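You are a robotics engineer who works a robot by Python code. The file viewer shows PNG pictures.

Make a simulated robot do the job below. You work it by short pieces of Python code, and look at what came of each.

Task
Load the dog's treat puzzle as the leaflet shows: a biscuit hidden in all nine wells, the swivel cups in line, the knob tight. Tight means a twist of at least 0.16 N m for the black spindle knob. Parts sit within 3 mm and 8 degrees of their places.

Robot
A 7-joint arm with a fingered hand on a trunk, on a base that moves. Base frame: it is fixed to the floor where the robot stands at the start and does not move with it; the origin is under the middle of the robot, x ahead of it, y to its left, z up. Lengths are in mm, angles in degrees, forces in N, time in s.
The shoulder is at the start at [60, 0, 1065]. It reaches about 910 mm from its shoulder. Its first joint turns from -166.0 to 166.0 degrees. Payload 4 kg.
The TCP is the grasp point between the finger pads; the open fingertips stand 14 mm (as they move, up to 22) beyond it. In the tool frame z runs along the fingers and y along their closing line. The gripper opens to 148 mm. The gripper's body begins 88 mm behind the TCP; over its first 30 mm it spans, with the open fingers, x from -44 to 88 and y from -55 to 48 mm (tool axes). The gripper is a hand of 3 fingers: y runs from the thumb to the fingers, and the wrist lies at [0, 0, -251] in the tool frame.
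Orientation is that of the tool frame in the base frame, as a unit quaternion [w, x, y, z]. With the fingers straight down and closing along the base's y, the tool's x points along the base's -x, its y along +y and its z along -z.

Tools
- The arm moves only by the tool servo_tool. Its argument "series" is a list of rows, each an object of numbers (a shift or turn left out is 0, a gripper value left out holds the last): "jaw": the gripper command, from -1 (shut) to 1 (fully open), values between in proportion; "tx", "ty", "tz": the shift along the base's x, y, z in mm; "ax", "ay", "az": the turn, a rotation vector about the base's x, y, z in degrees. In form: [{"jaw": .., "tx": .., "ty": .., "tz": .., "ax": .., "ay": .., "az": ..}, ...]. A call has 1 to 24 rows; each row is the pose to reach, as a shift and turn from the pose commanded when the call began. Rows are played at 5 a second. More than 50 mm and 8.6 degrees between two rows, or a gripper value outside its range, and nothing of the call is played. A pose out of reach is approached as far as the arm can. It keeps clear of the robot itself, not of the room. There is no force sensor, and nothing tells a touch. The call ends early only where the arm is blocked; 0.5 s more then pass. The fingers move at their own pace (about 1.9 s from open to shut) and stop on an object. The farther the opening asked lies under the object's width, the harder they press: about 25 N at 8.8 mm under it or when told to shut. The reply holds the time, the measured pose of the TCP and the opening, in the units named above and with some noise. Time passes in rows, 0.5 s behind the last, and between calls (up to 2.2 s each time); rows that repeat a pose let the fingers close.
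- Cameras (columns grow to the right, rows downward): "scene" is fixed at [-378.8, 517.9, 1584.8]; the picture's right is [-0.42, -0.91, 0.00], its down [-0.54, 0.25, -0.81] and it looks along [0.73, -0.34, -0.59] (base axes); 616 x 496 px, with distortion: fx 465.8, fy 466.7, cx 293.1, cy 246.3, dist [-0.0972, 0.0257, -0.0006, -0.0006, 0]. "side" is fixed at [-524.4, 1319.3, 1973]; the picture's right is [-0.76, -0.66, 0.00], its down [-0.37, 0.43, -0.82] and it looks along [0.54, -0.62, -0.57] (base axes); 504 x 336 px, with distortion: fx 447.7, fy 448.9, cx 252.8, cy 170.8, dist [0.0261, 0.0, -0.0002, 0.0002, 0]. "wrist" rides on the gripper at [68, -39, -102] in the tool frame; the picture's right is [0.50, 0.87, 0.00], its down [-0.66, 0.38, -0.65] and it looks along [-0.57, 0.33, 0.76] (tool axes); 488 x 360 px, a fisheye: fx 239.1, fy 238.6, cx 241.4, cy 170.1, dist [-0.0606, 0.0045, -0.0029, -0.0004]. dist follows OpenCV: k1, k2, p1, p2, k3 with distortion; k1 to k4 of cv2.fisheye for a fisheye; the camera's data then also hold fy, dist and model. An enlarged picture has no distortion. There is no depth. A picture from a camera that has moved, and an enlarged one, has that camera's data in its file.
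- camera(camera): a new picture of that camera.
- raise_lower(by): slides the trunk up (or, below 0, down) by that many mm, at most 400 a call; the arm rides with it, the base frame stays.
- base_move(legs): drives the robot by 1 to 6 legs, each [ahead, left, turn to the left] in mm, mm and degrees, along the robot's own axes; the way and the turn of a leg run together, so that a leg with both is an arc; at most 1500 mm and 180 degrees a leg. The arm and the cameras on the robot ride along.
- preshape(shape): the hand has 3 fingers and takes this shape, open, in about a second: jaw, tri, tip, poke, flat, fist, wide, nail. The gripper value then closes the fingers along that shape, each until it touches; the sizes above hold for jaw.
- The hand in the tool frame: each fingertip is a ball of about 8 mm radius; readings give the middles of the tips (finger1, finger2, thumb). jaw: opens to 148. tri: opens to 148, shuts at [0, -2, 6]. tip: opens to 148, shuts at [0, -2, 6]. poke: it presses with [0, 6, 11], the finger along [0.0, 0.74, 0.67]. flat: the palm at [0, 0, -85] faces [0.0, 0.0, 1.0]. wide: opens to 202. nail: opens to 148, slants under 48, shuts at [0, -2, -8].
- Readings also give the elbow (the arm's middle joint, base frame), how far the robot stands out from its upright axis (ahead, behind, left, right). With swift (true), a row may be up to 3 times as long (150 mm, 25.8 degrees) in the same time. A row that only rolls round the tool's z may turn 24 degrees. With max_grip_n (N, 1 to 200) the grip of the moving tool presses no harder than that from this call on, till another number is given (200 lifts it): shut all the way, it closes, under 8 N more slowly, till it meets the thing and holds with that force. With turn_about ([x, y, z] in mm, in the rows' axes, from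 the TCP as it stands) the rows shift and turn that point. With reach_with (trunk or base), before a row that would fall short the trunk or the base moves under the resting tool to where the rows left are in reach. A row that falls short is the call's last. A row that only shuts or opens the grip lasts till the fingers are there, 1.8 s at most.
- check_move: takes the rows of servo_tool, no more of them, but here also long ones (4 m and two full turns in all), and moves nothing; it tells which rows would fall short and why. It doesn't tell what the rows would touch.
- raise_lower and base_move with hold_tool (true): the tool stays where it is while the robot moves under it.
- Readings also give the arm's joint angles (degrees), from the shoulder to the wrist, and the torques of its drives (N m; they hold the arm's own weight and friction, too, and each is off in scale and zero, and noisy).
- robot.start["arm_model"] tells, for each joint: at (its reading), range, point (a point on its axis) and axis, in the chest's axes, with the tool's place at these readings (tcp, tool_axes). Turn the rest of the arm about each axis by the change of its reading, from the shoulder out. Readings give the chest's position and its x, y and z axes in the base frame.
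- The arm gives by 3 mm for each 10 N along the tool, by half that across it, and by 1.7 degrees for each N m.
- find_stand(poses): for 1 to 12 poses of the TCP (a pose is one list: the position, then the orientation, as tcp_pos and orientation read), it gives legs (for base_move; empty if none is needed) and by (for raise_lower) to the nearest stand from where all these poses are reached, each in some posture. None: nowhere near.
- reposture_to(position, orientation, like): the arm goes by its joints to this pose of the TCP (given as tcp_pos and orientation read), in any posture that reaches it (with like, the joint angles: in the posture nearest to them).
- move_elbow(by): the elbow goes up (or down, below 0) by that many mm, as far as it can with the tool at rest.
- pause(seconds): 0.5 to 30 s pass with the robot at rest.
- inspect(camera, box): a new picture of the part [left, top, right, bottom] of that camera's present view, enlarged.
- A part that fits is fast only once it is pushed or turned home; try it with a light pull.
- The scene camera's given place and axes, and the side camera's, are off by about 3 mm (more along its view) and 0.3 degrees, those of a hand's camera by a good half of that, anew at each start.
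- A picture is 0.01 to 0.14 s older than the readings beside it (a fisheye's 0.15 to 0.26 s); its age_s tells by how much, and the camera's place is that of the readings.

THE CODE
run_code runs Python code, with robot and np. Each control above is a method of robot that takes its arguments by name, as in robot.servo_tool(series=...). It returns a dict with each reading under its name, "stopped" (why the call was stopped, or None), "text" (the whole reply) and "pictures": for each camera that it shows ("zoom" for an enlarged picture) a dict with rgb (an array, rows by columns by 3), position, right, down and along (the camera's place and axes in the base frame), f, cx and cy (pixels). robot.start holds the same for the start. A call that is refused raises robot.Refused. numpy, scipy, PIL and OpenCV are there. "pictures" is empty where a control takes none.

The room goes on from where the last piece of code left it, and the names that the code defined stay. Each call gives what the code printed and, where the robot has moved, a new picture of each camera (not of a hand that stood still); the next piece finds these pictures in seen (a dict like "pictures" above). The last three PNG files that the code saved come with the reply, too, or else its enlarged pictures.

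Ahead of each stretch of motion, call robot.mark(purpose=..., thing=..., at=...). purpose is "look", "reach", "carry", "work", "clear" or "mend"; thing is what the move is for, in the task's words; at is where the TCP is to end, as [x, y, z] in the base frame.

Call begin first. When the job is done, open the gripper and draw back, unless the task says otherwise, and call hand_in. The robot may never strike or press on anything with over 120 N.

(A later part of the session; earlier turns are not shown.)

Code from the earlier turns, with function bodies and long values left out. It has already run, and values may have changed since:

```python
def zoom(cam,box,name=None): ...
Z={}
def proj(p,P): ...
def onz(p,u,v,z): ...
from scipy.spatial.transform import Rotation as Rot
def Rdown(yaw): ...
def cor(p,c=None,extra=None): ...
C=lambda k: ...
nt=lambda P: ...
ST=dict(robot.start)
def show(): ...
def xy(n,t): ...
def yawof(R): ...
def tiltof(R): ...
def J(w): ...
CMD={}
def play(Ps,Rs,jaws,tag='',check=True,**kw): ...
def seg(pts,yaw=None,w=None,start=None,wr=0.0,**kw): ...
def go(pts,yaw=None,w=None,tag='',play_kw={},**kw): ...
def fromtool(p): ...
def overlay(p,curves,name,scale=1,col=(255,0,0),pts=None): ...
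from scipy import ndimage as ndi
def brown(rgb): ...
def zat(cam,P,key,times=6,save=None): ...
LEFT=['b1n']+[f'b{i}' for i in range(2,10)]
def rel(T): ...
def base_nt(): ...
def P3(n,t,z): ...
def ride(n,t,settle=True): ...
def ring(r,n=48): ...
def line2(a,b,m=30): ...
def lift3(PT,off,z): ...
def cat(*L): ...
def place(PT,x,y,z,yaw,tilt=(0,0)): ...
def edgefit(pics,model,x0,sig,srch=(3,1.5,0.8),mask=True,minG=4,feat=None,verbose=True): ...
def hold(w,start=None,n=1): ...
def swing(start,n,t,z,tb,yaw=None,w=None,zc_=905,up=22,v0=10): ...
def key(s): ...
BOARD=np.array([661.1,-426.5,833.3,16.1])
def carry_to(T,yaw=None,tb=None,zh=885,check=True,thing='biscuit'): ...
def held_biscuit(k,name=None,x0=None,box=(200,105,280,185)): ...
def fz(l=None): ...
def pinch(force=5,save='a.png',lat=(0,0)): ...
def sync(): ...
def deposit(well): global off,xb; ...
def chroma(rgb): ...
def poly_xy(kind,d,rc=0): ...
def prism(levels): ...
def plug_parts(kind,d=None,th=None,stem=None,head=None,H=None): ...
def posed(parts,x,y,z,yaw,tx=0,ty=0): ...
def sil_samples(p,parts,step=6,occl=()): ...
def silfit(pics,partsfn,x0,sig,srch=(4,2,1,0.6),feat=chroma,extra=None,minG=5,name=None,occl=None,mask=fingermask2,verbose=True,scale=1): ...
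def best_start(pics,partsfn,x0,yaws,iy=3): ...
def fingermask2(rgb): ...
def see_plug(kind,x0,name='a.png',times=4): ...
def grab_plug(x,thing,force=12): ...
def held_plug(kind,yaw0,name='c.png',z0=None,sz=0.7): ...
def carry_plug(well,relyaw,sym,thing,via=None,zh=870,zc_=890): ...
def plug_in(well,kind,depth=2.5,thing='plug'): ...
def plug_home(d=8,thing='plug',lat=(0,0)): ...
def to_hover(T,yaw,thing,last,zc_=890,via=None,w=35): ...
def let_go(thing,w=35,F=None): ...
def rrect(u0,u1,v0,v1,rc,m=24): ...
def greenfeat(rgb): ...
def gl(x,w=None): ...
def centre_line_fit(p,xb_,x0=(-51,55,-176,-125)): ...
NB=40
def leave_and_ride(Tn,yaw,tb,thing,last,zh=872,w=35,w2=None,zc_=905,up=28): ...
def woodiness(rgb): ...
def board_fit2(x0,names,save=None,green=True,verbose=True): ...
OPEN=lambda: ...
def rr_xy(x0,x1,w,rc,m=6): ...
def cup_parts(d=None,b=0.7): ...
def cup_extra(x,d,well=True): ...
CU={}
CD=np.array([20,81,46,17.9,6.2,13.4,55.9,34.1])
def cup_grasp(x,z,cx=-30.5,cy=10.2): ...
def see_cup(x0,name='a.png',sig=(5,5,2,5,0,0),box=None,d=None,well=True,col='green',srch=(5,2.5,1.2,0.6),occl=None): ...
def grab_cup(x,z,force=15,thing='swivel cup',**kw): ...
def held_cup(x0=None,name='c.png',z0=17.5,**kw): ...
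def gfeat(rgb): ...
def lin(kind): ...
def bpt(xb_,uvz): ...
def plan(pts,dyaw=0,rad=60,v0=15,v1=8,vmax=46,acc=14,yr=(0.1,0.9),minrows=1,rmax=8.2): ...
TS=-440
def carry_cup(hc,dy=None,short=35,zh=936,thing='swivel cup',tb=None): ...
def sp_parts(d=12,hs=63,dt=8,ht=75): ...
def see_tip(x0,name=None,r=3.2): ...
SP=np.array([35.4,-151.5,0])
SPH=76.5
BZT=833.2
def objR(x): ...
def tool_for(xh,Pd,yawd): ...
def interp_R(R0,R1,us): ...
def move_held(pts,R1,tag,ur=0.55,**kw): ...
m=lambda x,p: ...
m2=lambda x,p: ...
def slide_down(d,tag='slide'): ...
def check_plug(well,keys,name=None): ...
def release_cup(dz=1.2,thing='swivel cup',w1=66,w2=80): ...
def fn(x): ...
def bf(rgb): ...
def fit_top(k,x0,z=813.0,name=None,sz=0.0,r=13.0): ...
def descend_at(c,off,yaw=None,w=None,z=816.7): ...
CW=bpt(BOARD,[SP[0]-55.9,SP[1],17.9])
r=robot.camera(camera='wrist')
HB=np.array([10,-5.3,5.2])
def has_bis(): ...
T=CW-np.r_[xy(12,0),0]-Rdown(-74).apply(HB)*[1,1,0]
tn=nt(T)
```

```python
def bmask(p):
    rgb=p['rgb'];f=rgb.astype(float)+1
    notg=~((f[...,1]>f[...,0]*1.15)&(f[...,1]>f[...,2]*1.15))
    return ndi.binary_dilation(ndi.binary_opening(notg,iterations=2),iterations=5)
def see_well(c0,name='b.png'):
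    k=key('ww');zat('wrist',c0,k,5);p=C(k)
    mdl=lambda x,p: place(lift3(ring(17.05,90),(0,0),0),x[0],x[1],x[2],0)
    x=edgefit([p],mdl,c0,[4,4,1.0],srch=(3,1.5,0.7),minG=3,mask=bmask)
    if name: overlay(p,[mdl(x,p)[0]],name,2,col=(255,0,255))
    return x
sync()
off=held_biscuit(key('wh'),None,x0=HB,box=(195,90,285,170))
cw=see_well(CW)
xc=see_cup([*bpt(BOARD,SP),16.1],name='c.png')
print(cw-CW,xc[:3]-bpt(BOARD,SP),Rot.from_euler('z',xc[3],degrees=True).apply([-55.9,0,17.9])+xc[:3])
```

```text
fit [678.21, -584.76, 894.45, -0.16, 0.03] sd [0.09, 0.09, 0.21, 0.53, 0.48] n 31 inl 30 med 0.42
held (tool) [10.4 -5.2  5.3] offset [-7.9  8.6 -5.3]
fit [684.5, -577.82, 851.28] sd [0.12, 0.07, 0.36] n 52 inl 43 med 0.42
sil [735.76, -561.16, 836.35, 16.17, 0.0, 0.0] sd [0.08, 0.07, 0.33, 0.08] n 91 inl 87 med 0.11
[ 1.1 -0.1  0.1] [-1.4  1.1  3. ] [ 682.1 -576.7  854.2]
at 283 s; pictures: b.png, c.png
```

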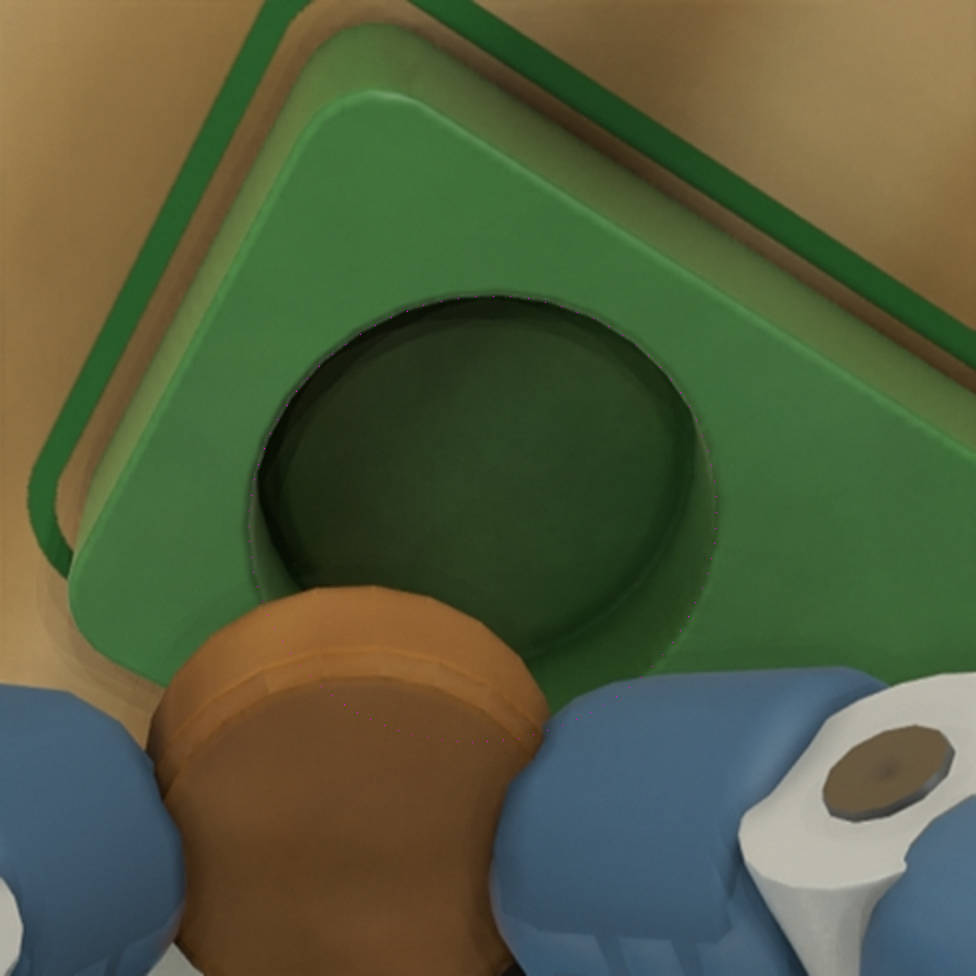

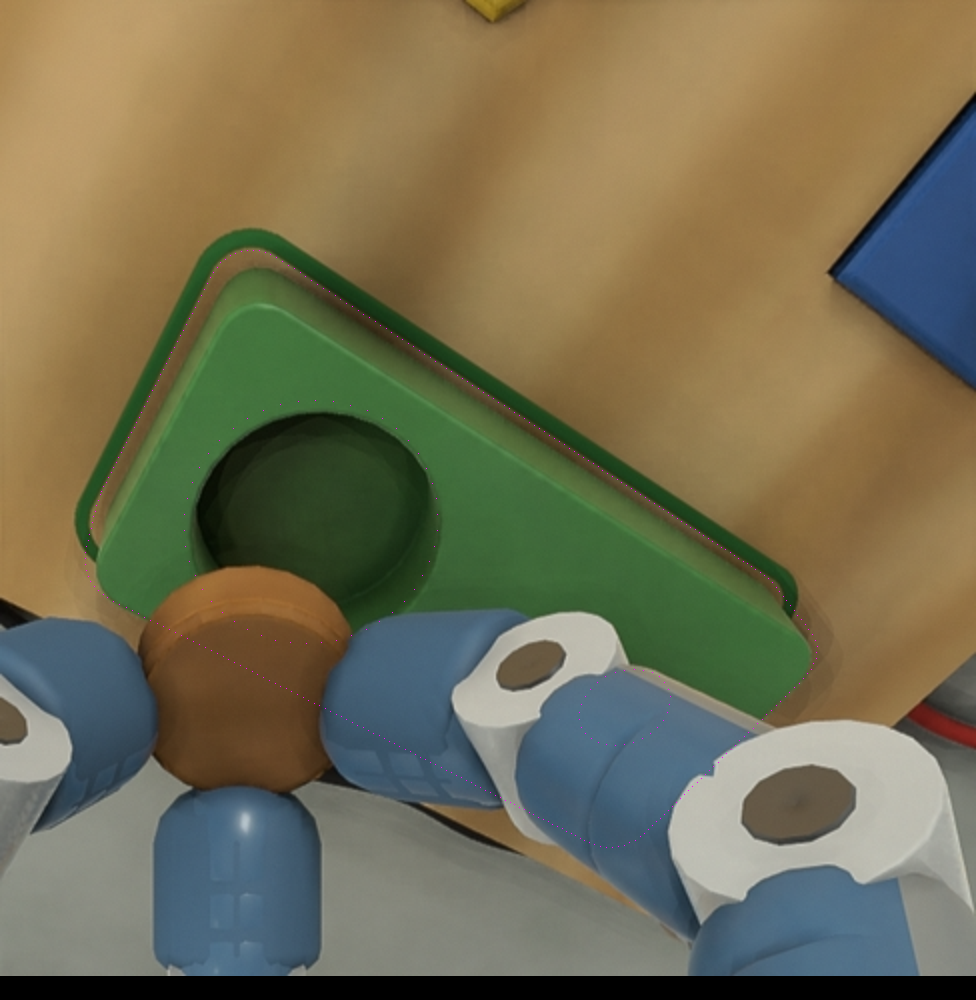

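```python
def lower_to_cup(cw,off,ztop,dz=15.5):
    T=np.r_[rel(np.array(cw)-[off[0],off[1],0])[:2],ztop+dz]
    robot.mark(purpose='carry',thing='biscuit',at=[float(a) for a in T])
    go([[T[0],T[1],T[2]+18],T],tag='to well',rad=15,v0=8,v1=3,acc=5)
    print('F',round(fz(),1))
    cw2=see_well(np.r_[cw[:2],cw[2]]);o2=held_biscuit(key('wh'),None,x0=HB,box=(195,90,285,170));print('visual miss',ST['P']+o2-cw2)
lower_to_cup(cw,off,851.1)
```

```text
to well rows 5 clock 284.2 P [ 691.8 -585.6  866.7] err [-0.58, 0.73, 0.07] yaw -73.89 tilt [-0.06, -0.01] w 18.6 read-cam [ 0.3 -1.  -0.4]
F -0.5
fit [684.61, -578.24, 847.45] sd [0.36, 0.29, 1.1] n 24 inl 24 med 0.19
fit [683.84, -577.15, 861.36, -0.05, 0.12] sd [0.08, 0.09, 0.2, 0.47, 0.49] n 34 inl 34 med 0.22
held (tool) [10.4 -5.3  5.3] offset [-8.   8.5 -5.3]
visual miss [-0.8  1.1 13.9]
at 284 s; pictures: scene, wrist, side, b.png
```

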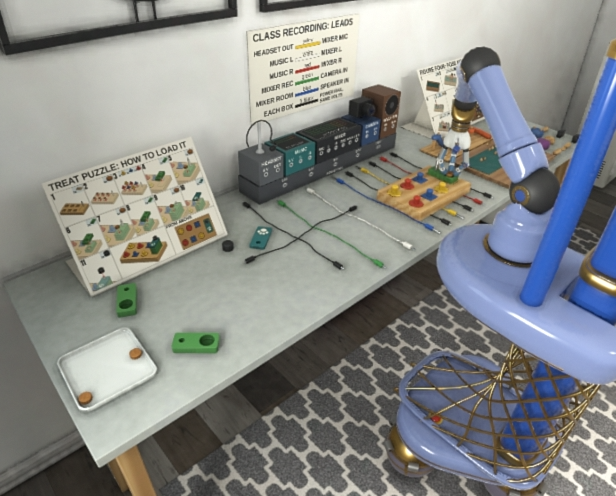

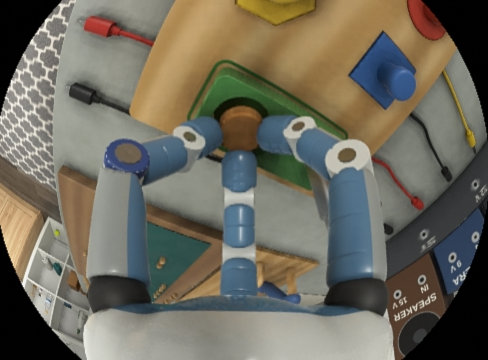

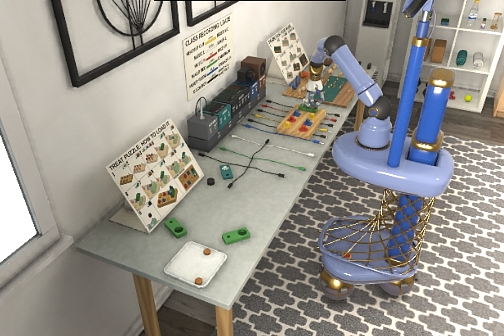

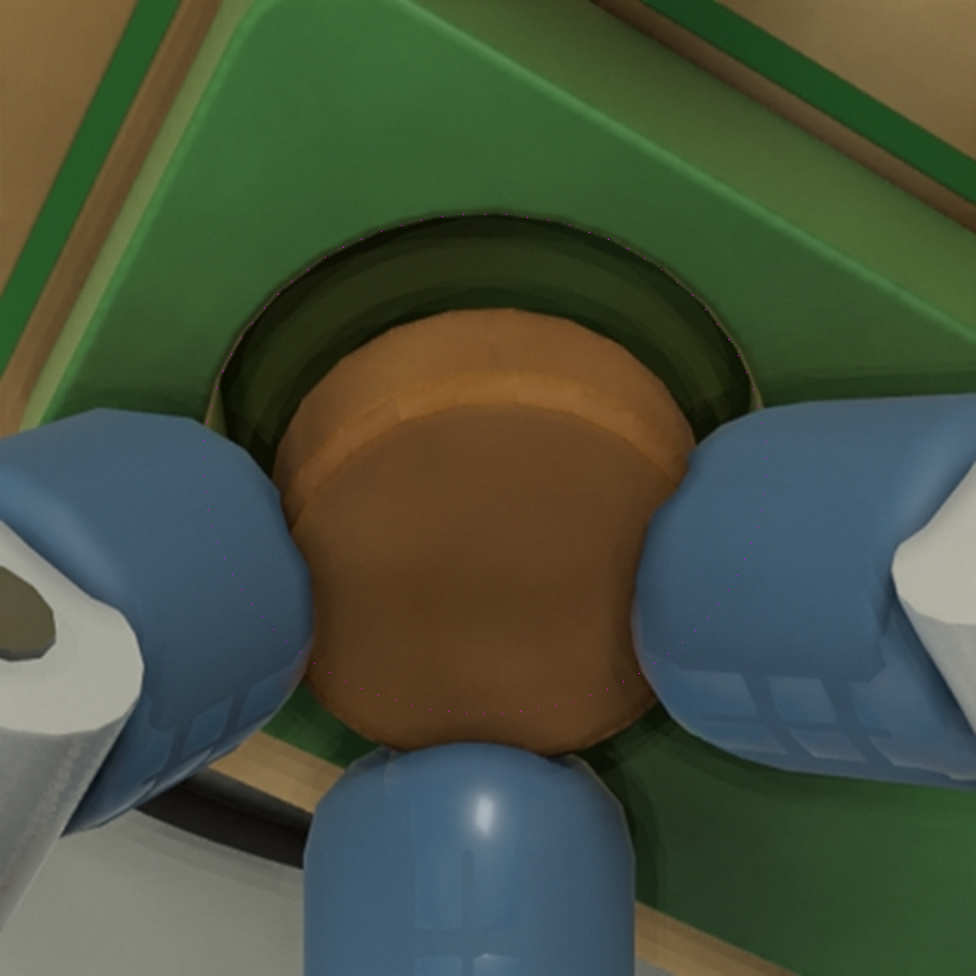

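```python
robot.mark(purpose='clear',thing='biscuit',at=[float(a) for a in CMD['P']])
play(*hold(36,n=2),tag='release');print(ST['fingertips'],round(fz(),1))
Z['tmp']=zoom('wrist',[165,65,315,195],'a.png')
c=fit_top('tmp',[cw[0],cw[1],846],846,sz=4);print(c-cw)
```

```text
release rows 2 clock 285.6 P [ 691.8 -585.5  866.8] err [-0.59, 0.83, 0.22] yaw -73.87 tilt [-0.08, -0.05] w 36.0 read-cam [ 0.3 -1.  -0.3]
[[22.7, 13.0, 6.1], [-21.9, 12.8, 6.4], [0.5, -26.0, 6.0]] 0.0
fit [675.41, -569.1, 869.91] sd [0.39, 0.38, 0.72] n 44 inl 36 med 0.81
[-9.1  8.7 18.6]
at 286 s; pictures: scene, wrist, side, a.png
```

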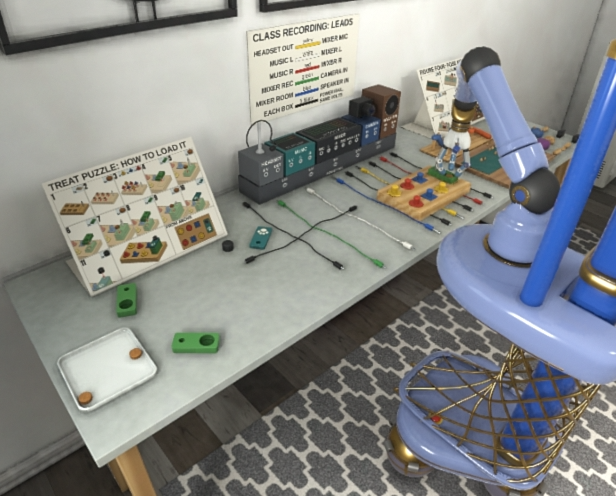

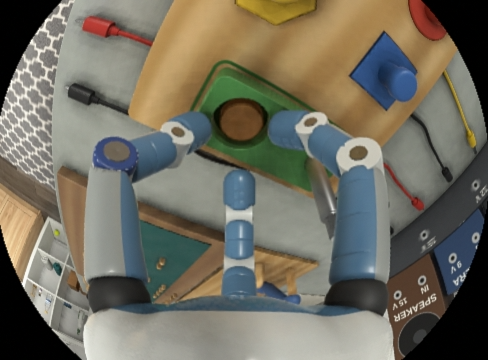

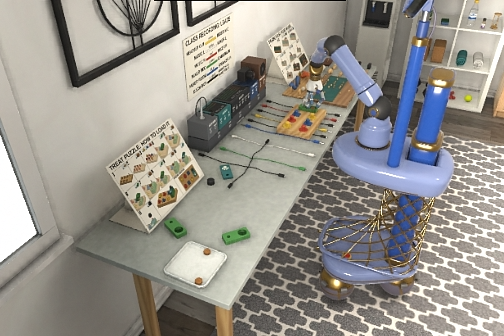

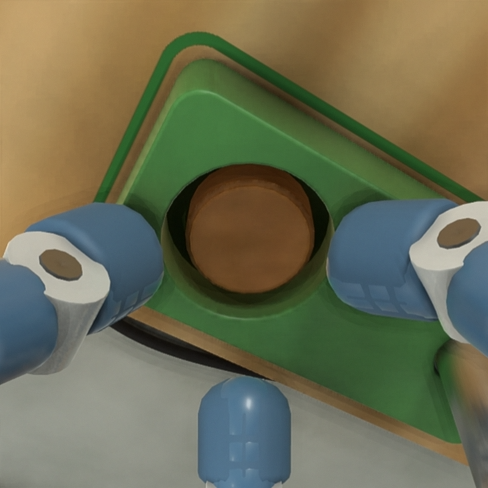

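```python
def leave_spindle(Tn,yaw,tb,thing,last,zh=868,w2=None,up=50,zc_=938,dy=None):
    tn=nt(Tn);S=swing((CMD['P'],CMD['R']),tn[0],tn[1],zh,tb,yaw=yaw,up=up,zc_=zc_)
    if w2 is not None: S=(S[0],S[1],[J(w2) if i>=5 else None for i in range(len(S[0]))])
    print(np.round([np.r_[nt(p),p[2],yawof(r)] for p,r in zip(S[0],S[1])],0).tolist())
    return S
Tn,yw=cup_grasp(CU['c2'],868);print(Tn,yw,nt(Tn))
S=leave_spindle(Tn,yw,0,'swivel cup','biscuit',w2=88)
def run_leave(S,Tn,tb,thing,last,**kw):
    robot.mark(purpose='clear',thing=last,at=[float(a) for a in S[0][-1]])
    play(*S,tag='rise+swing',**kw)
    robot.mark(purpose='reach',thing=thing,at=[float(a) for a in Tn])
    ride(NB,tb)
```

```text
[351.4 412.  868. ] -114.19275355083107 [453.9 295.3]
[[497.0, -759.0, 876.0, -74.0], [497.0, -759.0, 899.0, -74.0], [496.0, -742.0, 929.0, -74.0], [489.0, -699.0, 938.0, -75.0], [481.0, -656.0, 939.0, -77.0], [473.0, -613.0, 939.0, -80.0], [465.0, -569.0, 939.0, -83.0], [459.0, -525.0, 938.0, -87.0], [454.0, -482.0, 934.0, -91.0], [452.0, -438.0, 929.0, -94.0], [450.0, -394.0, 922.0, -98.0], [450.0, -351.0, 914.0, -102.0], [451.0, -308.0, 905.0, -105.0], [452.0, -265.0, 896.0, -109.0], [454.0, -222.0, 885.0, -111.0], [456.0, -185.0, 876.0, -114.0], [457.0, -160.0, 871.0, -114.0], [458.0, -149.0, 868.0, -114.0]]
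at 286 s; pictures: none, as the robot has not moved
```

```python
run_leave(S,Tn,0,'swivel cup','biscuit')
sync();x2=see_cup(CU['c2'],'a.png');print(x2[:4]-np.array(CU['c2'])[:4]);show()
```

```text
rise+swing rows 18 clock 289.7 P [480.2 -13.  869. ] err [-1.13, -0.04, 1.01] yaw -114.21 tilt [-0.08, -0.01] w 87.1 read-cam [ 1.5  0.8 -0.2]
base n,t,h [42.5  3.4] 16.3 clock 293.3
after ride P [353.7 412.  873.5] nt [456.1 294.5] err [-0.55, -2.81, 5.45] yaw -114.40 cmd -114.39 tilt [-0.05, 0.08] read-cam [-0.6  0.5 -1.2] w 87.1
sil [353.22, 443.58, 799.6, 65.83, 0.0, 0.0] sd [0.04, 0.05, 0.14, 0.06] n 193 inl 192 med 0.30
[-1.3 -0.4 -0.5  0. ]
t 293.8 tcp [353.1, 412.5, 872.3] w 87.1 tips [[44.9, 25.4, 6.5], [-45.5, 25.6, 6.1], [-0.1, -52.3, 5.7]] 
 j [-70.9, 39.1, -41.0, 104.5, 33.0, 49.2, 54.4] tq [-0.09, -11.44, -3.4, -4.92, 0.01, -0.04, -0.05] 
 base [39.8, 15.2, 16.3] chest [40.4, 15.3, 1067.7] elbow [130.9, 262.9, 1306.7]
at 294 s; pictures: scene, wrist, side, a.png
```

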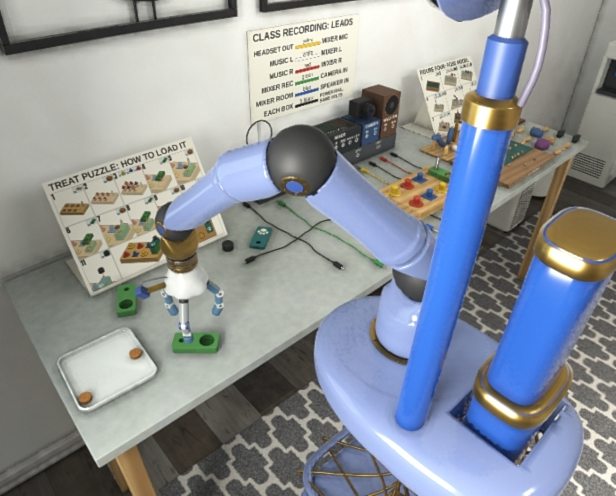

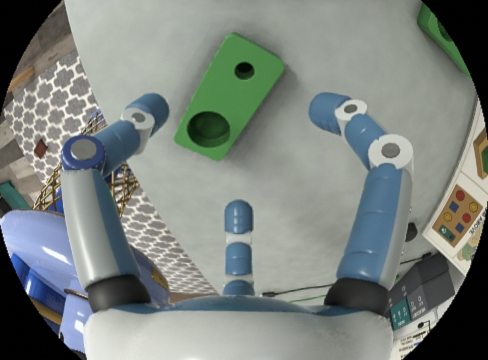

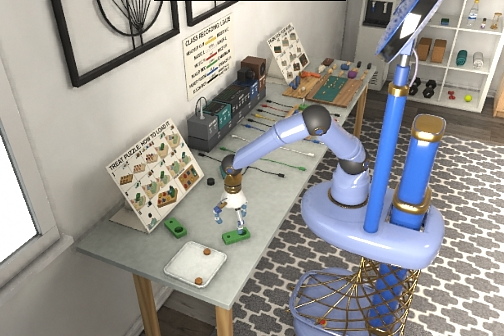

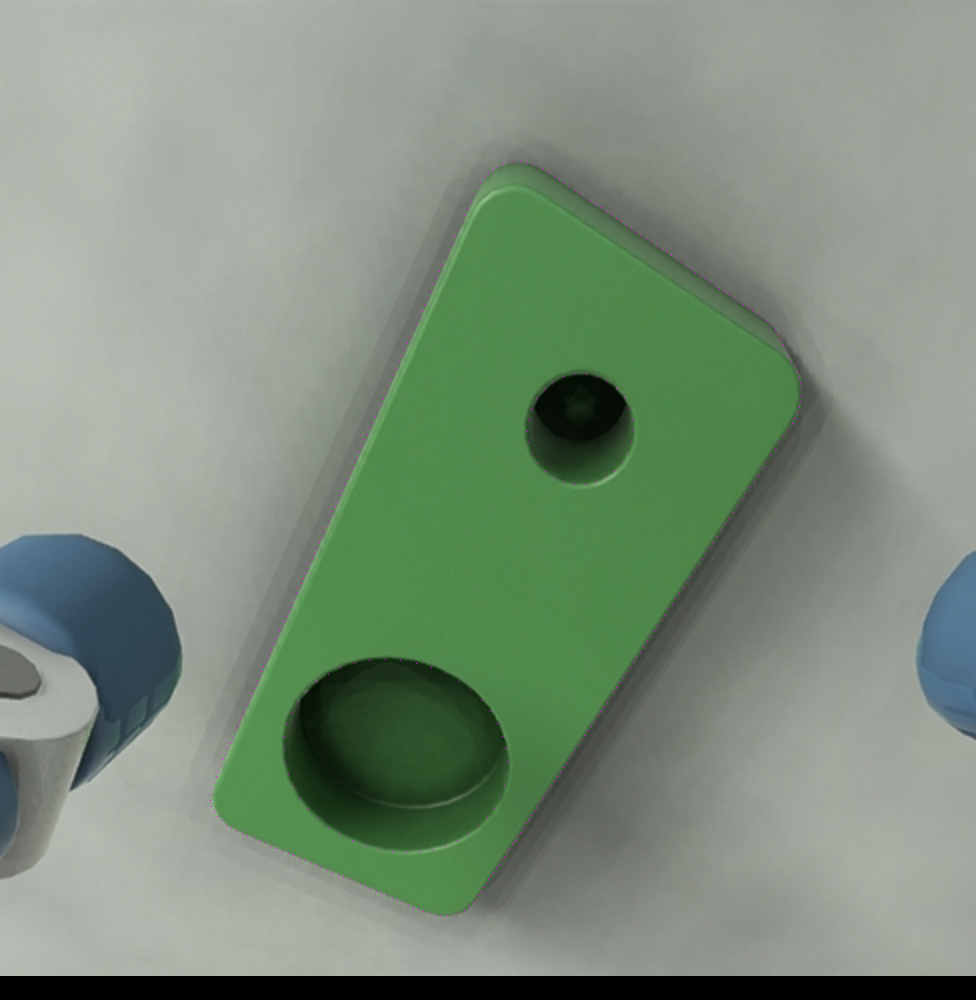

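```python
grab_cup(x2,817.6)
xh,hc=held_cup(name='a.png');print('prev cup',)
```

```text
grab rows 9 clock 297.0 P [350.1 411.8 817.4] err [0.02, 0.17, -0.23] yaw -114.34 tilt [-0.05, 0.01] w 61.1 read-cam [0.4 1.1 0.2]
tips [[31.9, 19.0, 5.1], [-29.4, 18.5, 4.1], [0.4, -39.3, 6.0]] r [37.1 34.7 39.3] F 0.1
sil [352.56, 443.79, 799.03, 64.94, -0.24, -0.06] sd [0.05, 0.07, 0.2, 0.06, 0.13, 0.25] n 174 inl 158 med 0.25
held: hole in tool [30.24, -10.93, 18.31, 179.29] tilt [-0.24, -0.06]
prev cup
at 297 s; pictures: scene, wrist, side, a.png
```

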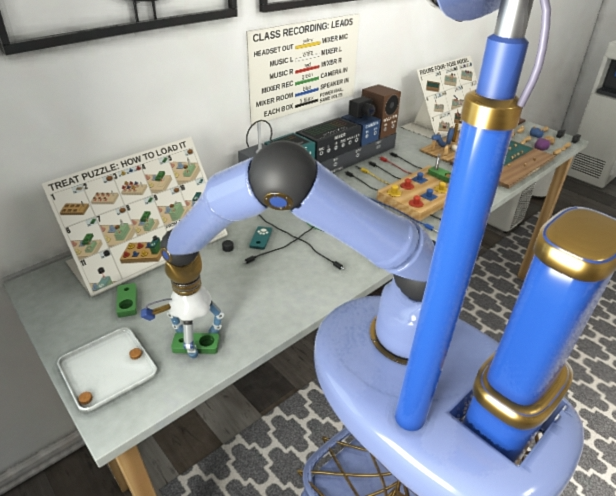

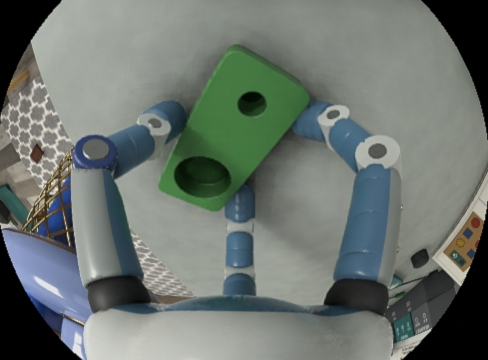

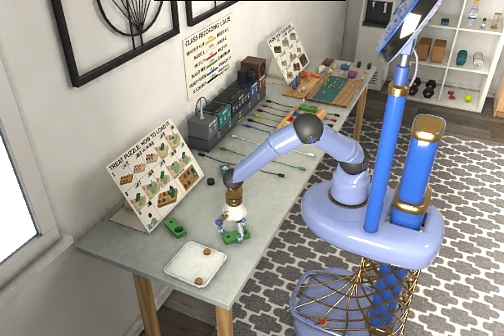

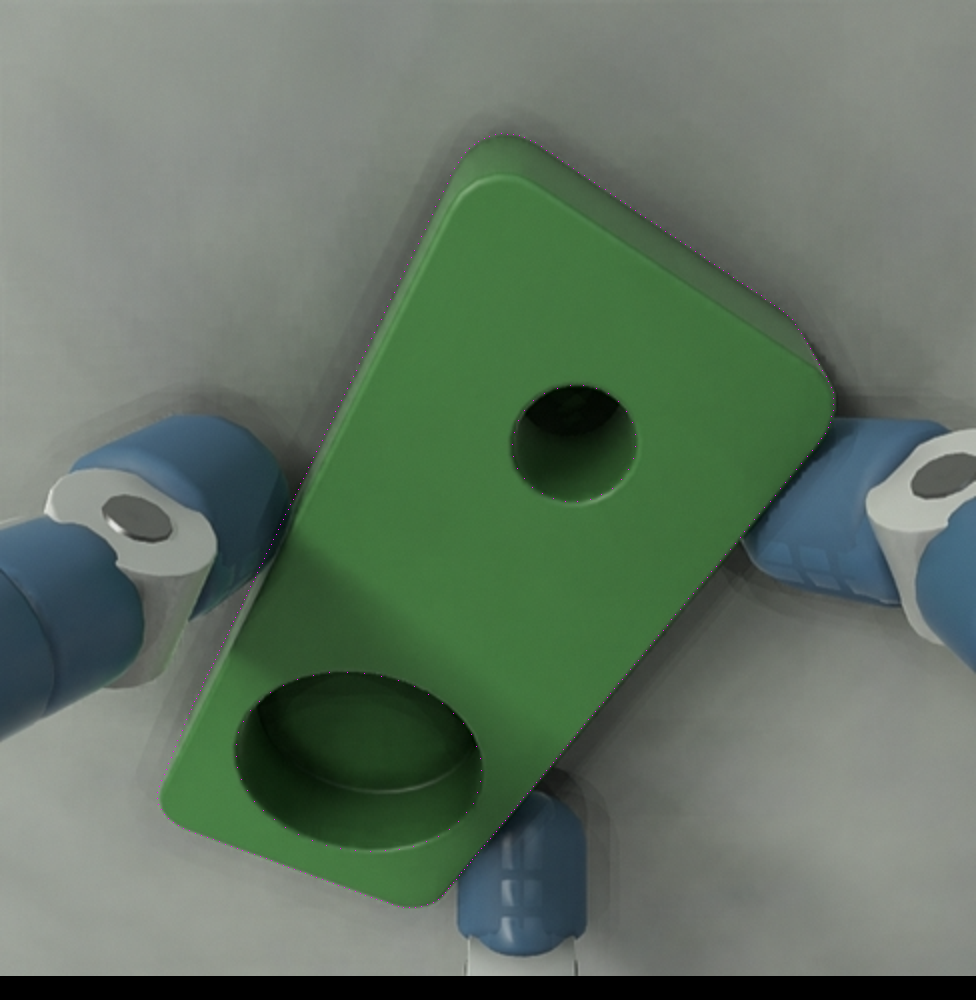

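```python
def carry_cup(hc,dy=None,short=20,zh=936,thing='swivel cup',tb=None,nmax=None):
    tb=TS if tb is None else tb
    yw=BOARD[3]-hc[3];T=bpt(BOARD,SP)-Rdown(yw).apply([hc[0],hc[1],0])-np.r_[xy(short,0),0];T[2]=zh;tn=nt(T)
    robot.mark(purpose='carry',thing=thing,at=[float(a) for a in T])
    bn,bt=base_nt();n0,t0=nt(CMD['P']);z0=CMD['P'][2];tt=tn[1]+bt-tb;nn=tn[0]+bn-NB
    pts=[P3(n0,t0,z0+45),P3(n0+(nn-n0)*(0.25 if nmax is None else nmax),t0+(tt-t0)*0.12,zh-10),P3(nn,tt,zh-4)]
    y0=yawof(CMD['R']);dy=((yw-y0+180)%360-180) if dy is None else dy(yw,y0)
    big=abs(dy)>100
    S=seg(pts,dy=dy,rad=[25,120],v0=8,v1=10,acc=9,yr=(0.15,0.97),rmax=11.5 if big else 8.2)
    play(*S,tag='carry',**({'swift':True} if big else {}),check=True)
    t=np.array(ST['fingertips']);print(t.tolist());assert ST['gripper_width']>38
    ride(NB,tb)
carry_cup(hc,short=25)
print(ST['fingertips']);sync()
xh,hc=held_cup(hc,name='a.png')
```

```text
carry rows 19 clock 301.4 P [ 563.3 -162.9  931.6] err [-0.52, 0.08, -0.4] yaw -162.99 tilt [0.12, 0.13] w 53.5 read-cam [-0.7  0.5 -0.5]
[[20.0, 15.1, 4.5], [-18.8, 13.8, 3.4], [0.3, -40.7, 5.7]]
base n,t,h [  42.1 -443.8] 16.4 clock 304.4
after ride P [ 686.6 -587.8  936.8] nt [ 491.4 -758.6] err [-4.05, 2.65, 4.83] yaw -162.80 cmd -163.09 tilt [-0.01, 0.03] read-cam [-0.3  1.7 -0.5] w 53.5
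[[20.0, 15.1, 4.5], [-18.8, 13.8, 3.4], [0.3, -40.7, 5.7]]
sil [711.99, -565.68, 919.38, 17.03, -1.61, 0.35] sd [0.09, 0.1, 0.21, 0.08, 0.24, 0.16] n 156 inl 143 med 0.33
held: hole in tool [30.78, -13.59, 17.44, 179.82] tilt [-1.61, 0.35]
at 305 s; pictures: scene, wrist, side, a.png
```

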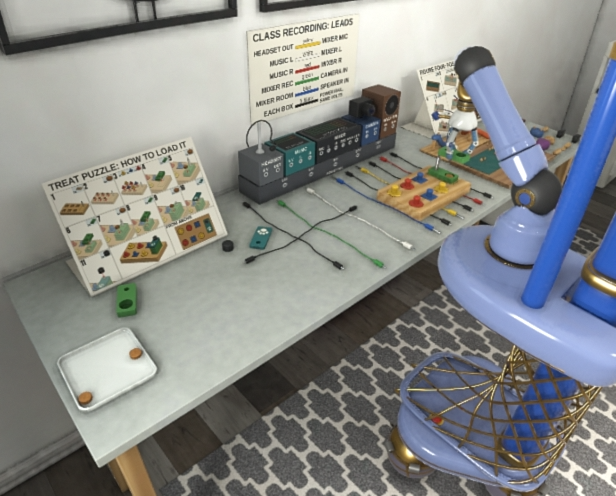

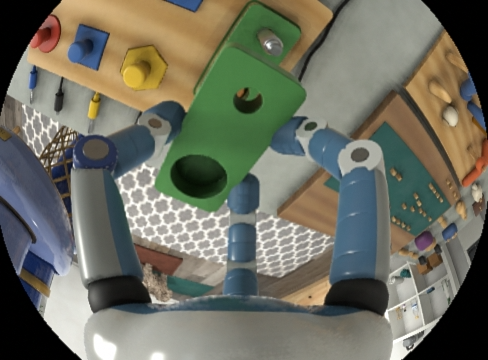

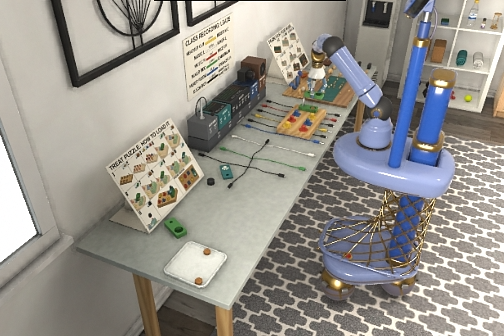

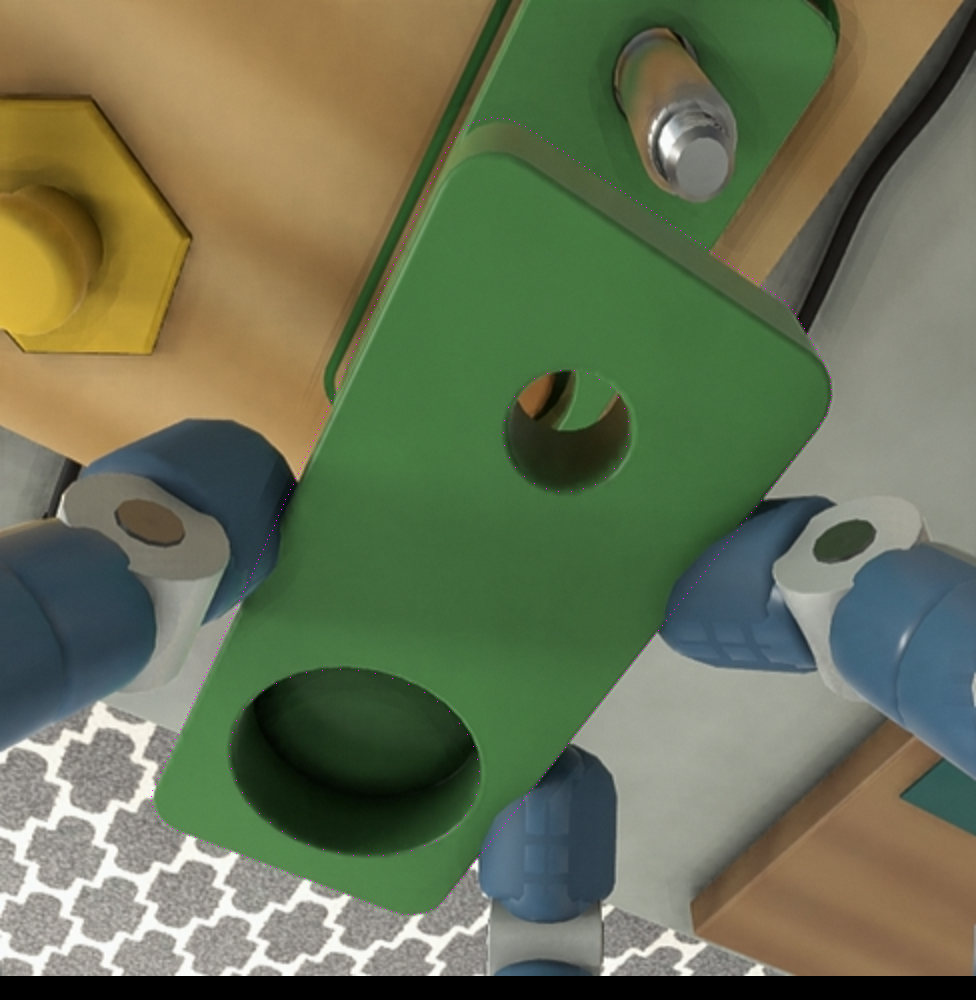

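```python
xh=see_cup(xh,name=None,sig=(4,4,2,4,4,4),srch=(2.5,1.2,0.6))
zs=BZT+SPH+(ST['P'][2]-CMD['P'][2])
tip0=onz(cor(ST['wp']),275,45.5,zs);print(tip0,bpt(BOARD,SP))
tip=see_tip(tip0,'a.png',r=3.0)
Pc,Rc=tool_for(xh,[tip[0],tip[1],zs-9.5],16.1);print(Pc,yawof(Rc),tiltof(Rc),CMD['P'])
```

```text
sil [712.04, -565.48, 919.6, 17.08, -1.28, 0.32] sd [0.09, 0.16, 0.23, 0.09, 0.34, 0.14] n 157 inl 136 med 0.32
[ 738.4 -558.9  910. ] [ 737.1 -562.2  833.3]
fit [738.76, -558.99, 3.03] sd [0.05, 0.08, 0.04] n 12 inl 11 med 0.36
[ 712.9 -581.2  916.8] -163.76633144972826 [ 1.3 -0.3 -0. ] [ 686.6 -587.8  936.6]
at 305 s; pictures: a.png
```

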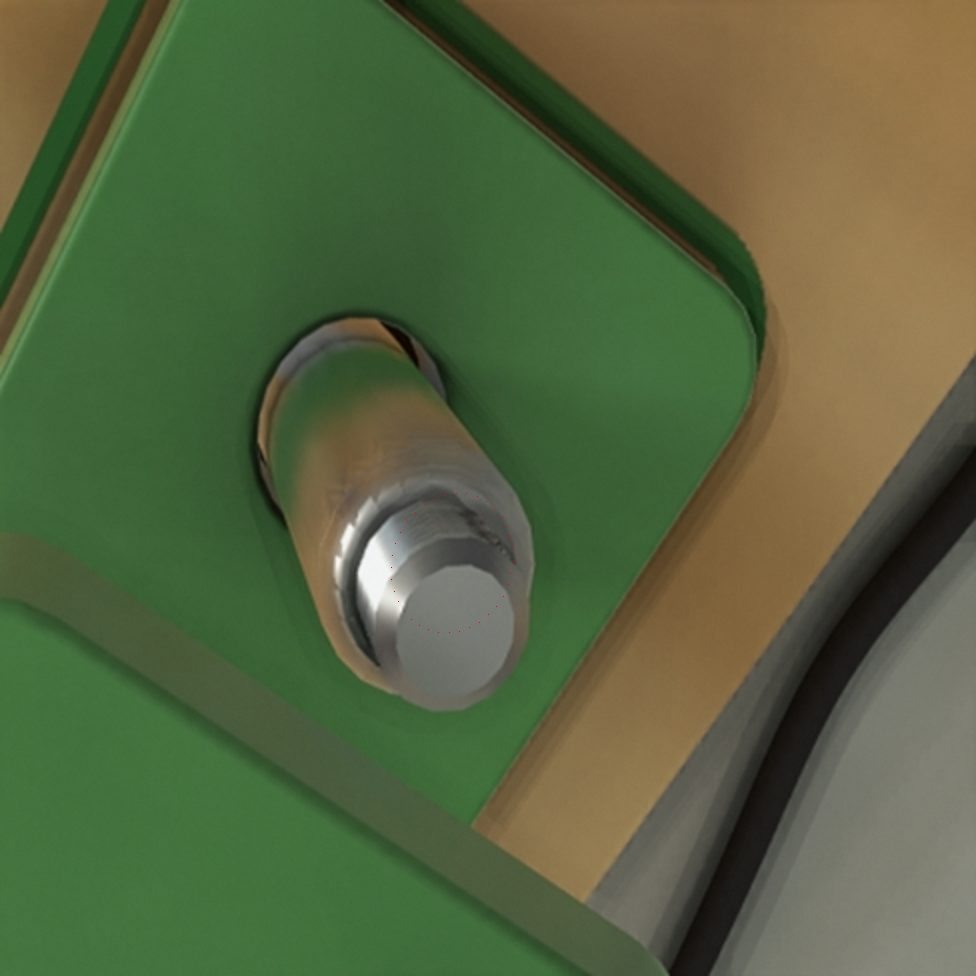

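```python
kk=[k for k in Z if k.startswith('wt')][-1]
tip0=onz(C(kk),227.6,313.2,zs);tip=see_tip(tip0,'a.png',r=3.0);print(tip,tip-bpt(BOARD,SP))
Pc,Rc=tool_for(xh,[tip[0],tip[1],zs-9.5],16.1);print(Pc,yawof(Rc),tiltof(Rc),CMD['P'])
```

```text
fit [737.04, -561.48, 2.96] sd [0.03, 0.03, 0.02] n 29 inl 29 med 0.08
[ 737.  -561.5  910. ] [-0.1  0.8 76.7]
[ 711.1 -583.7  916.8] -163.76633144972826 [ 1.3 -0.3 -0. ] [ 686.6 -587.8  936.6]
at 305 s; pictures: a.png
```

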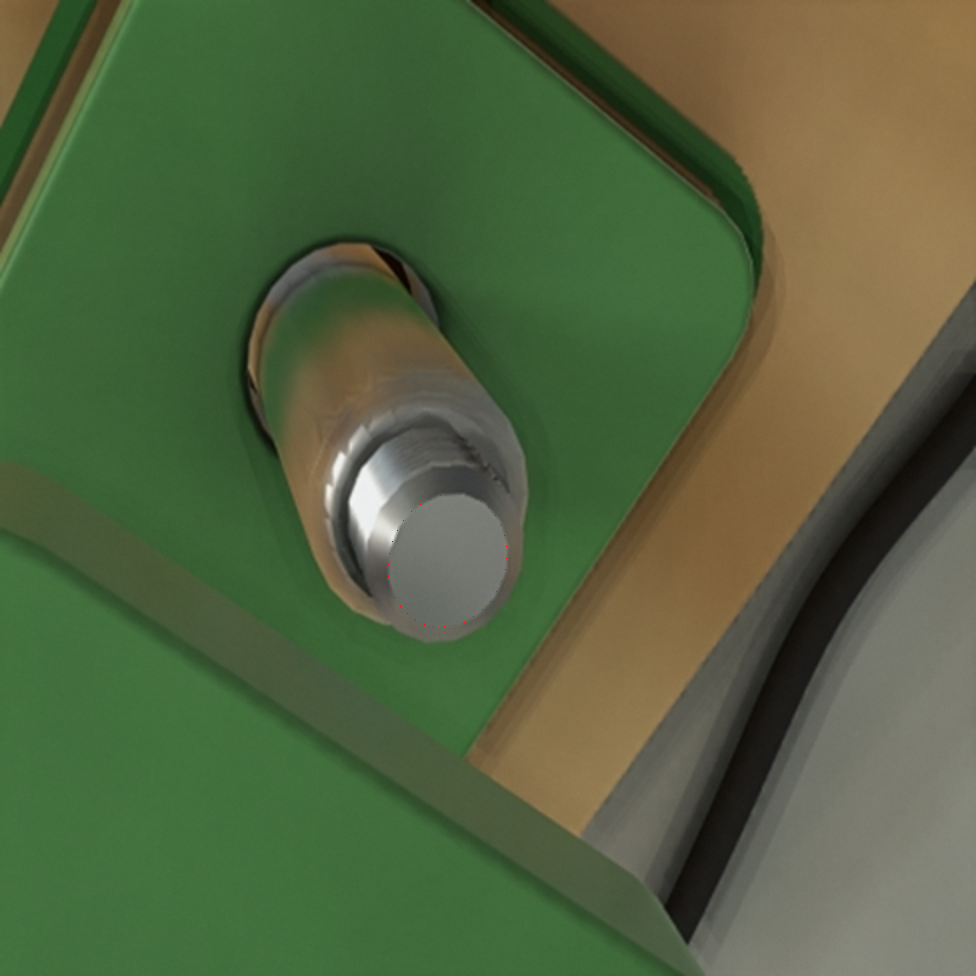

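```python
robot.mark(purpose='carry',thing='swivel cup',at=[float(a) for a in Pc])
move_held([Pc+[0,0,17],Pc],Rc,'over spindle',rad=6,v0=7,v1=3,acc=4,vmax=12)
print('F',round(fz(),1),ST['fingertips'])
def hole_check(hc,ztip,d=None,col='green',well=True,name='a.png'):
    xh,h=held_cup(hc,name=None,d=d,col=col,well=well);dd=CD if d is None else d
    ax=objR(xh).apply([0,0,1]);hcn=xh[:3]+ax*(ztip-xh[2])/ax[2]
    t=see_tip(hcn,name,r=3.0);print('tip - hole axis',np.round(t-hcn,2));return xh,h,t-hcn
xh,hc,dd=hole_check(hc,BZT+SPH+(ST['P'][2]-CMD['P'][2]))
```

```text
over spindle rows 6 clock 306.4 P [ 710.4 -583.5  917. ] err [-0.7, 0.2, 0.21] yaw -163.83 tilt [1.21, -0.34] w 53.5 read-cam [ 0.6  0.3 -0.2]
F -1.2 [[20.0, 15.1, 4.5], [-20.3, 13.7, 2.7], [0.3, -40.7, 5.7]]
sil [736.61, -560.48, 902.24, 16.76, 0.1, -1.37] sd [0.09, 0.11, 0.2, 0.07, 0.35, 0.16] n 135 inl 125 med 0.37
held: hole in tool [31.37, -14.55, 15.4, 180.59] tilt [0.1, -1.37]
fit [736.42, -561.03, 3.48] sd [0.04, 0.06, 0.03] n 27 inl 14 med 1.34
tip - hole axis [-0.  -0.5  0. ]
at 306 s; pictures: scene, wrist, side, a.png
```

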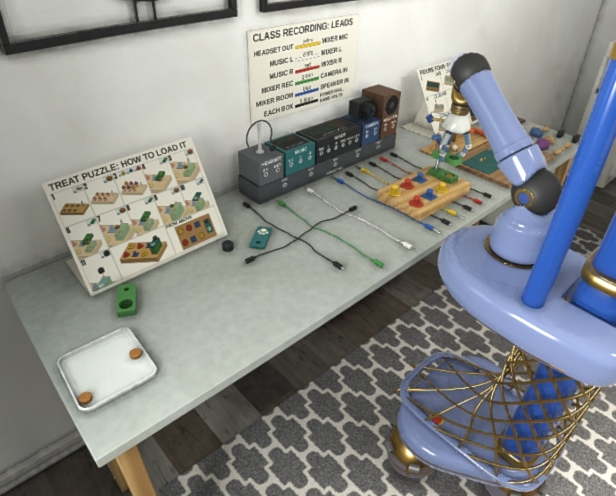

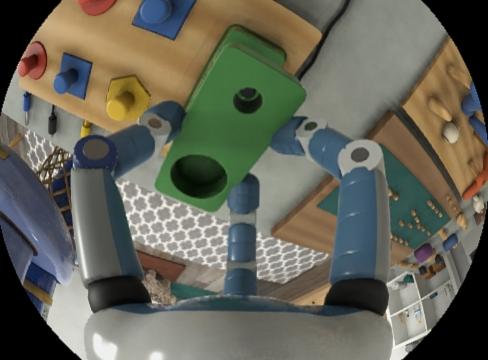

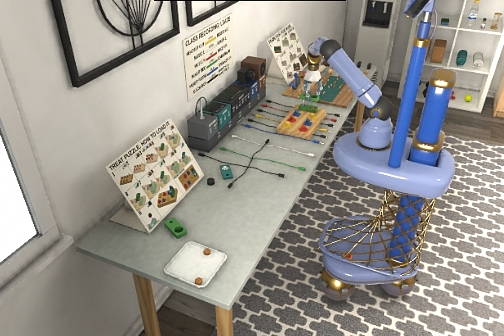

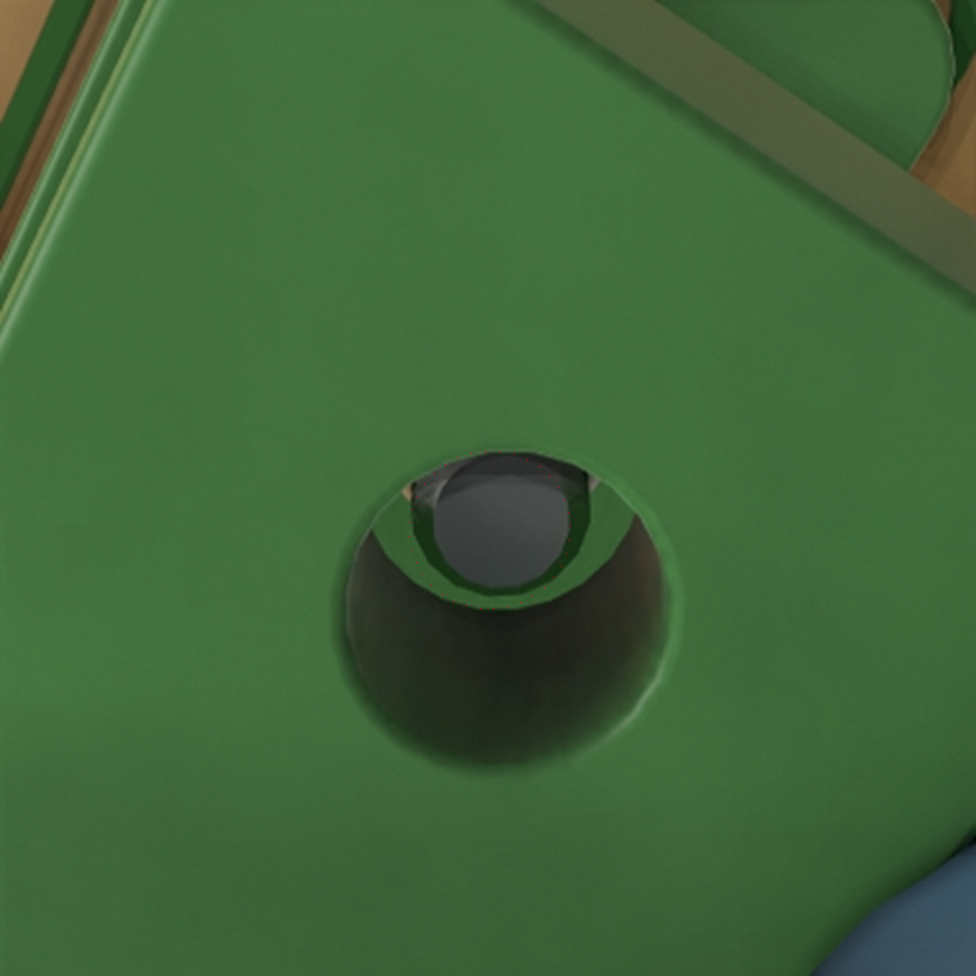

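```python
robot.mark(purpose='carry',thing='swivel cup',at=[float(CMD['P'][0]),float(CMD['P'][1]),float(CMD['P'][2]-48.9)])
CMD0=CMD['P'].copy()
def nudge_down(d,lat=(0,0)):
    P,R=CMD['P'],CMD['R'];l=np.r_[lat,0]
    play([P+l-[0,0,d*0.3],P+l-[0,0,d*0.65],P+l-[0,0,d]],[R]*3,[None]*3,tag='over shoulder');F=fz();print('F',round(F,1),ST['fingertips']);return F
F=nudge_down(7,lat=(0.4,0.1))
assert F<2.5
slide_down(41.6)
Z['tmp']=zoom('wrist',[130,10,350,230],'a.png');zat('scene',bpt(BOARD,[10,-151.5,20]),'sC',6,'b.png');zat('side',bpt(BOARD,[10,-151.5,20]),'dC',6,'c.png')
```

```text
over shoulder rows 3 clock 307.3 P [ 711.  -582.2  910.5] err [-0.49, 1.37, 0.72] yaw -163.80 tilt [1.27, -0.27] w 53.5 read-cam [ 0.7  0.  -0.2]
F -0.6 [[20.0, 15.1, 4.5], [-20.3, 13.7, 2.7], [0.3, -40.7, 5.7]]
slide rows 7 clock 309.2 P [ 712.1 -583.1  870. ] err [0.61, 0.5, 1.85] yaw -163.92 tilt [1.22, -0.5] w 53.1 read-cam [-0.  -0.5 -1.2]
F 0.6 tips [[21.0, 13.4, 3.3], [-19.6, 14.3, 3.8], [-0.8, -39.7, 6.1]]
at 309 s; pictures: scene, wrist, side, a.png, b.png, c.png
```

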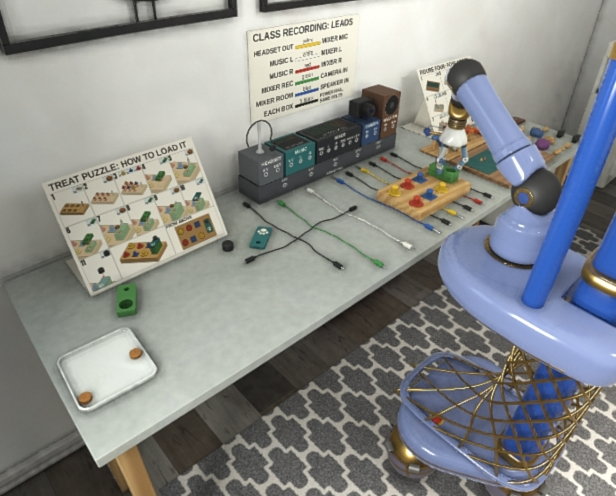

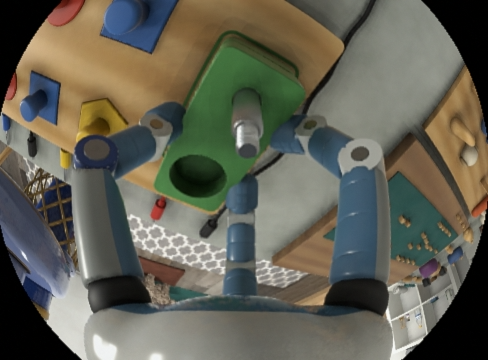

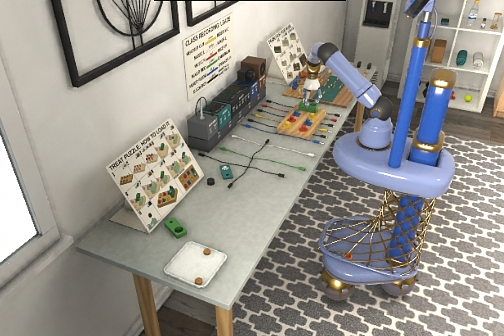

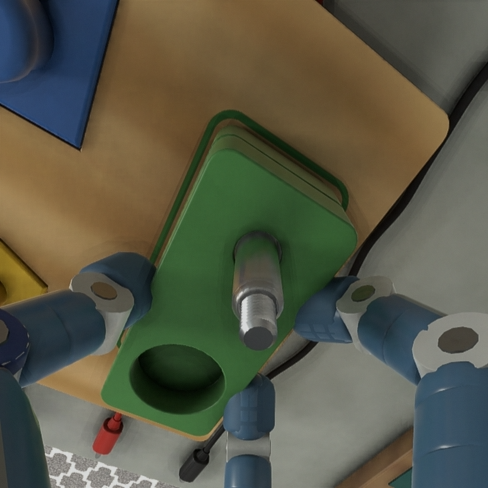

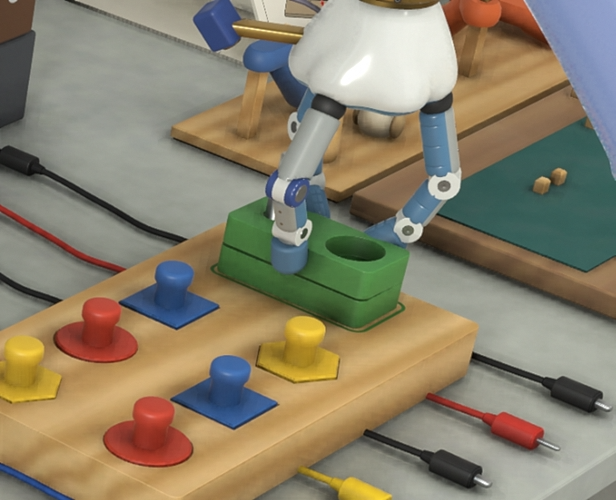

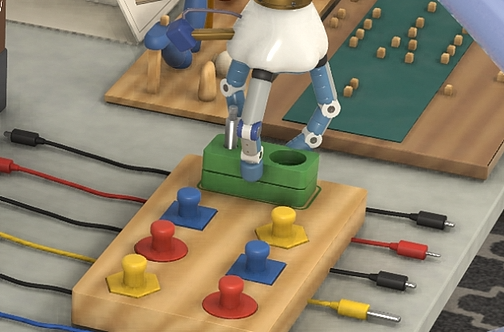

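```python
release_cup(dz=0.8)
def top_fit(x0,d=None,well=True,name='a.png',sig=(3,3,1.5,4)):
    d=CD if d is None else d
    V=np.vstack(posed(cup_parts(d),*x0[:4]));uv=proj(cor(ST['wp']),V);lo=uv.min(0)-12;hi=uv.max(0)+12
    k=key('wc');Z[k]=zoom('wrist',[max(lo[0],0),max(lo[1],0),min(hi[0],488),min(hi[1],360)]);p=C(k)
    def mdl(x,p):
        L=[lift3(line2((-d[1]+8,s*(d[2]/2-0.35)),(d[0]-8,s*(d[2]/2-0.35)),40),(0,0),d[3]-0.35) for s in (1,-1)]
        L+=[lift3(line2((e,-15),(e,15),14),(0,0),d[3]-0.35) for e in (d[0]-0.35,-d[1]+0.35)]
        if well: L.append(lift3(ring(d[7]/2,48),(-d[6],0),d[3]))
        return place(cat(*L),*x[:4])
    x=edgefit([p],mdl,x0[:4],sig,srch=(2,1.2,0.6),minG=3,mask=lambda p: fingermask2(p['rgb']))
    if name: overlay(p,[mdl(x,p)[0]],name,2,col=(255,0,255))
    return x
xt=top_fit([737.3,-561.3,851.1+(ST['P'][2]-CMD['P'][2]),16.1])
zat('scene',bpt(BOARD,[10,-151.5,20]),'sC',6,'b.png')
```

```text
release rows 4 clock 311.3 P [ 711.  -583.6  867.6] err [-0.53, 0.01, 0.16] yaw -163.83 tilt [1.33, -0.38] w 79.1 read-cam [-0.6  1.1  0.6]
[[41.2, 24.0, 5.5], [-41.1, 24.5, 6.3], [-0.1, -48.4, 6.8]] -0.2
fit [737.45, -561.55, 852.05, 16.57] sd [0.07, 0.06, 0.12, 0.08] n 116 inl 115 med 0.43
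at 311 s; pictures: scene, wrist, side, a.png, b.png
```

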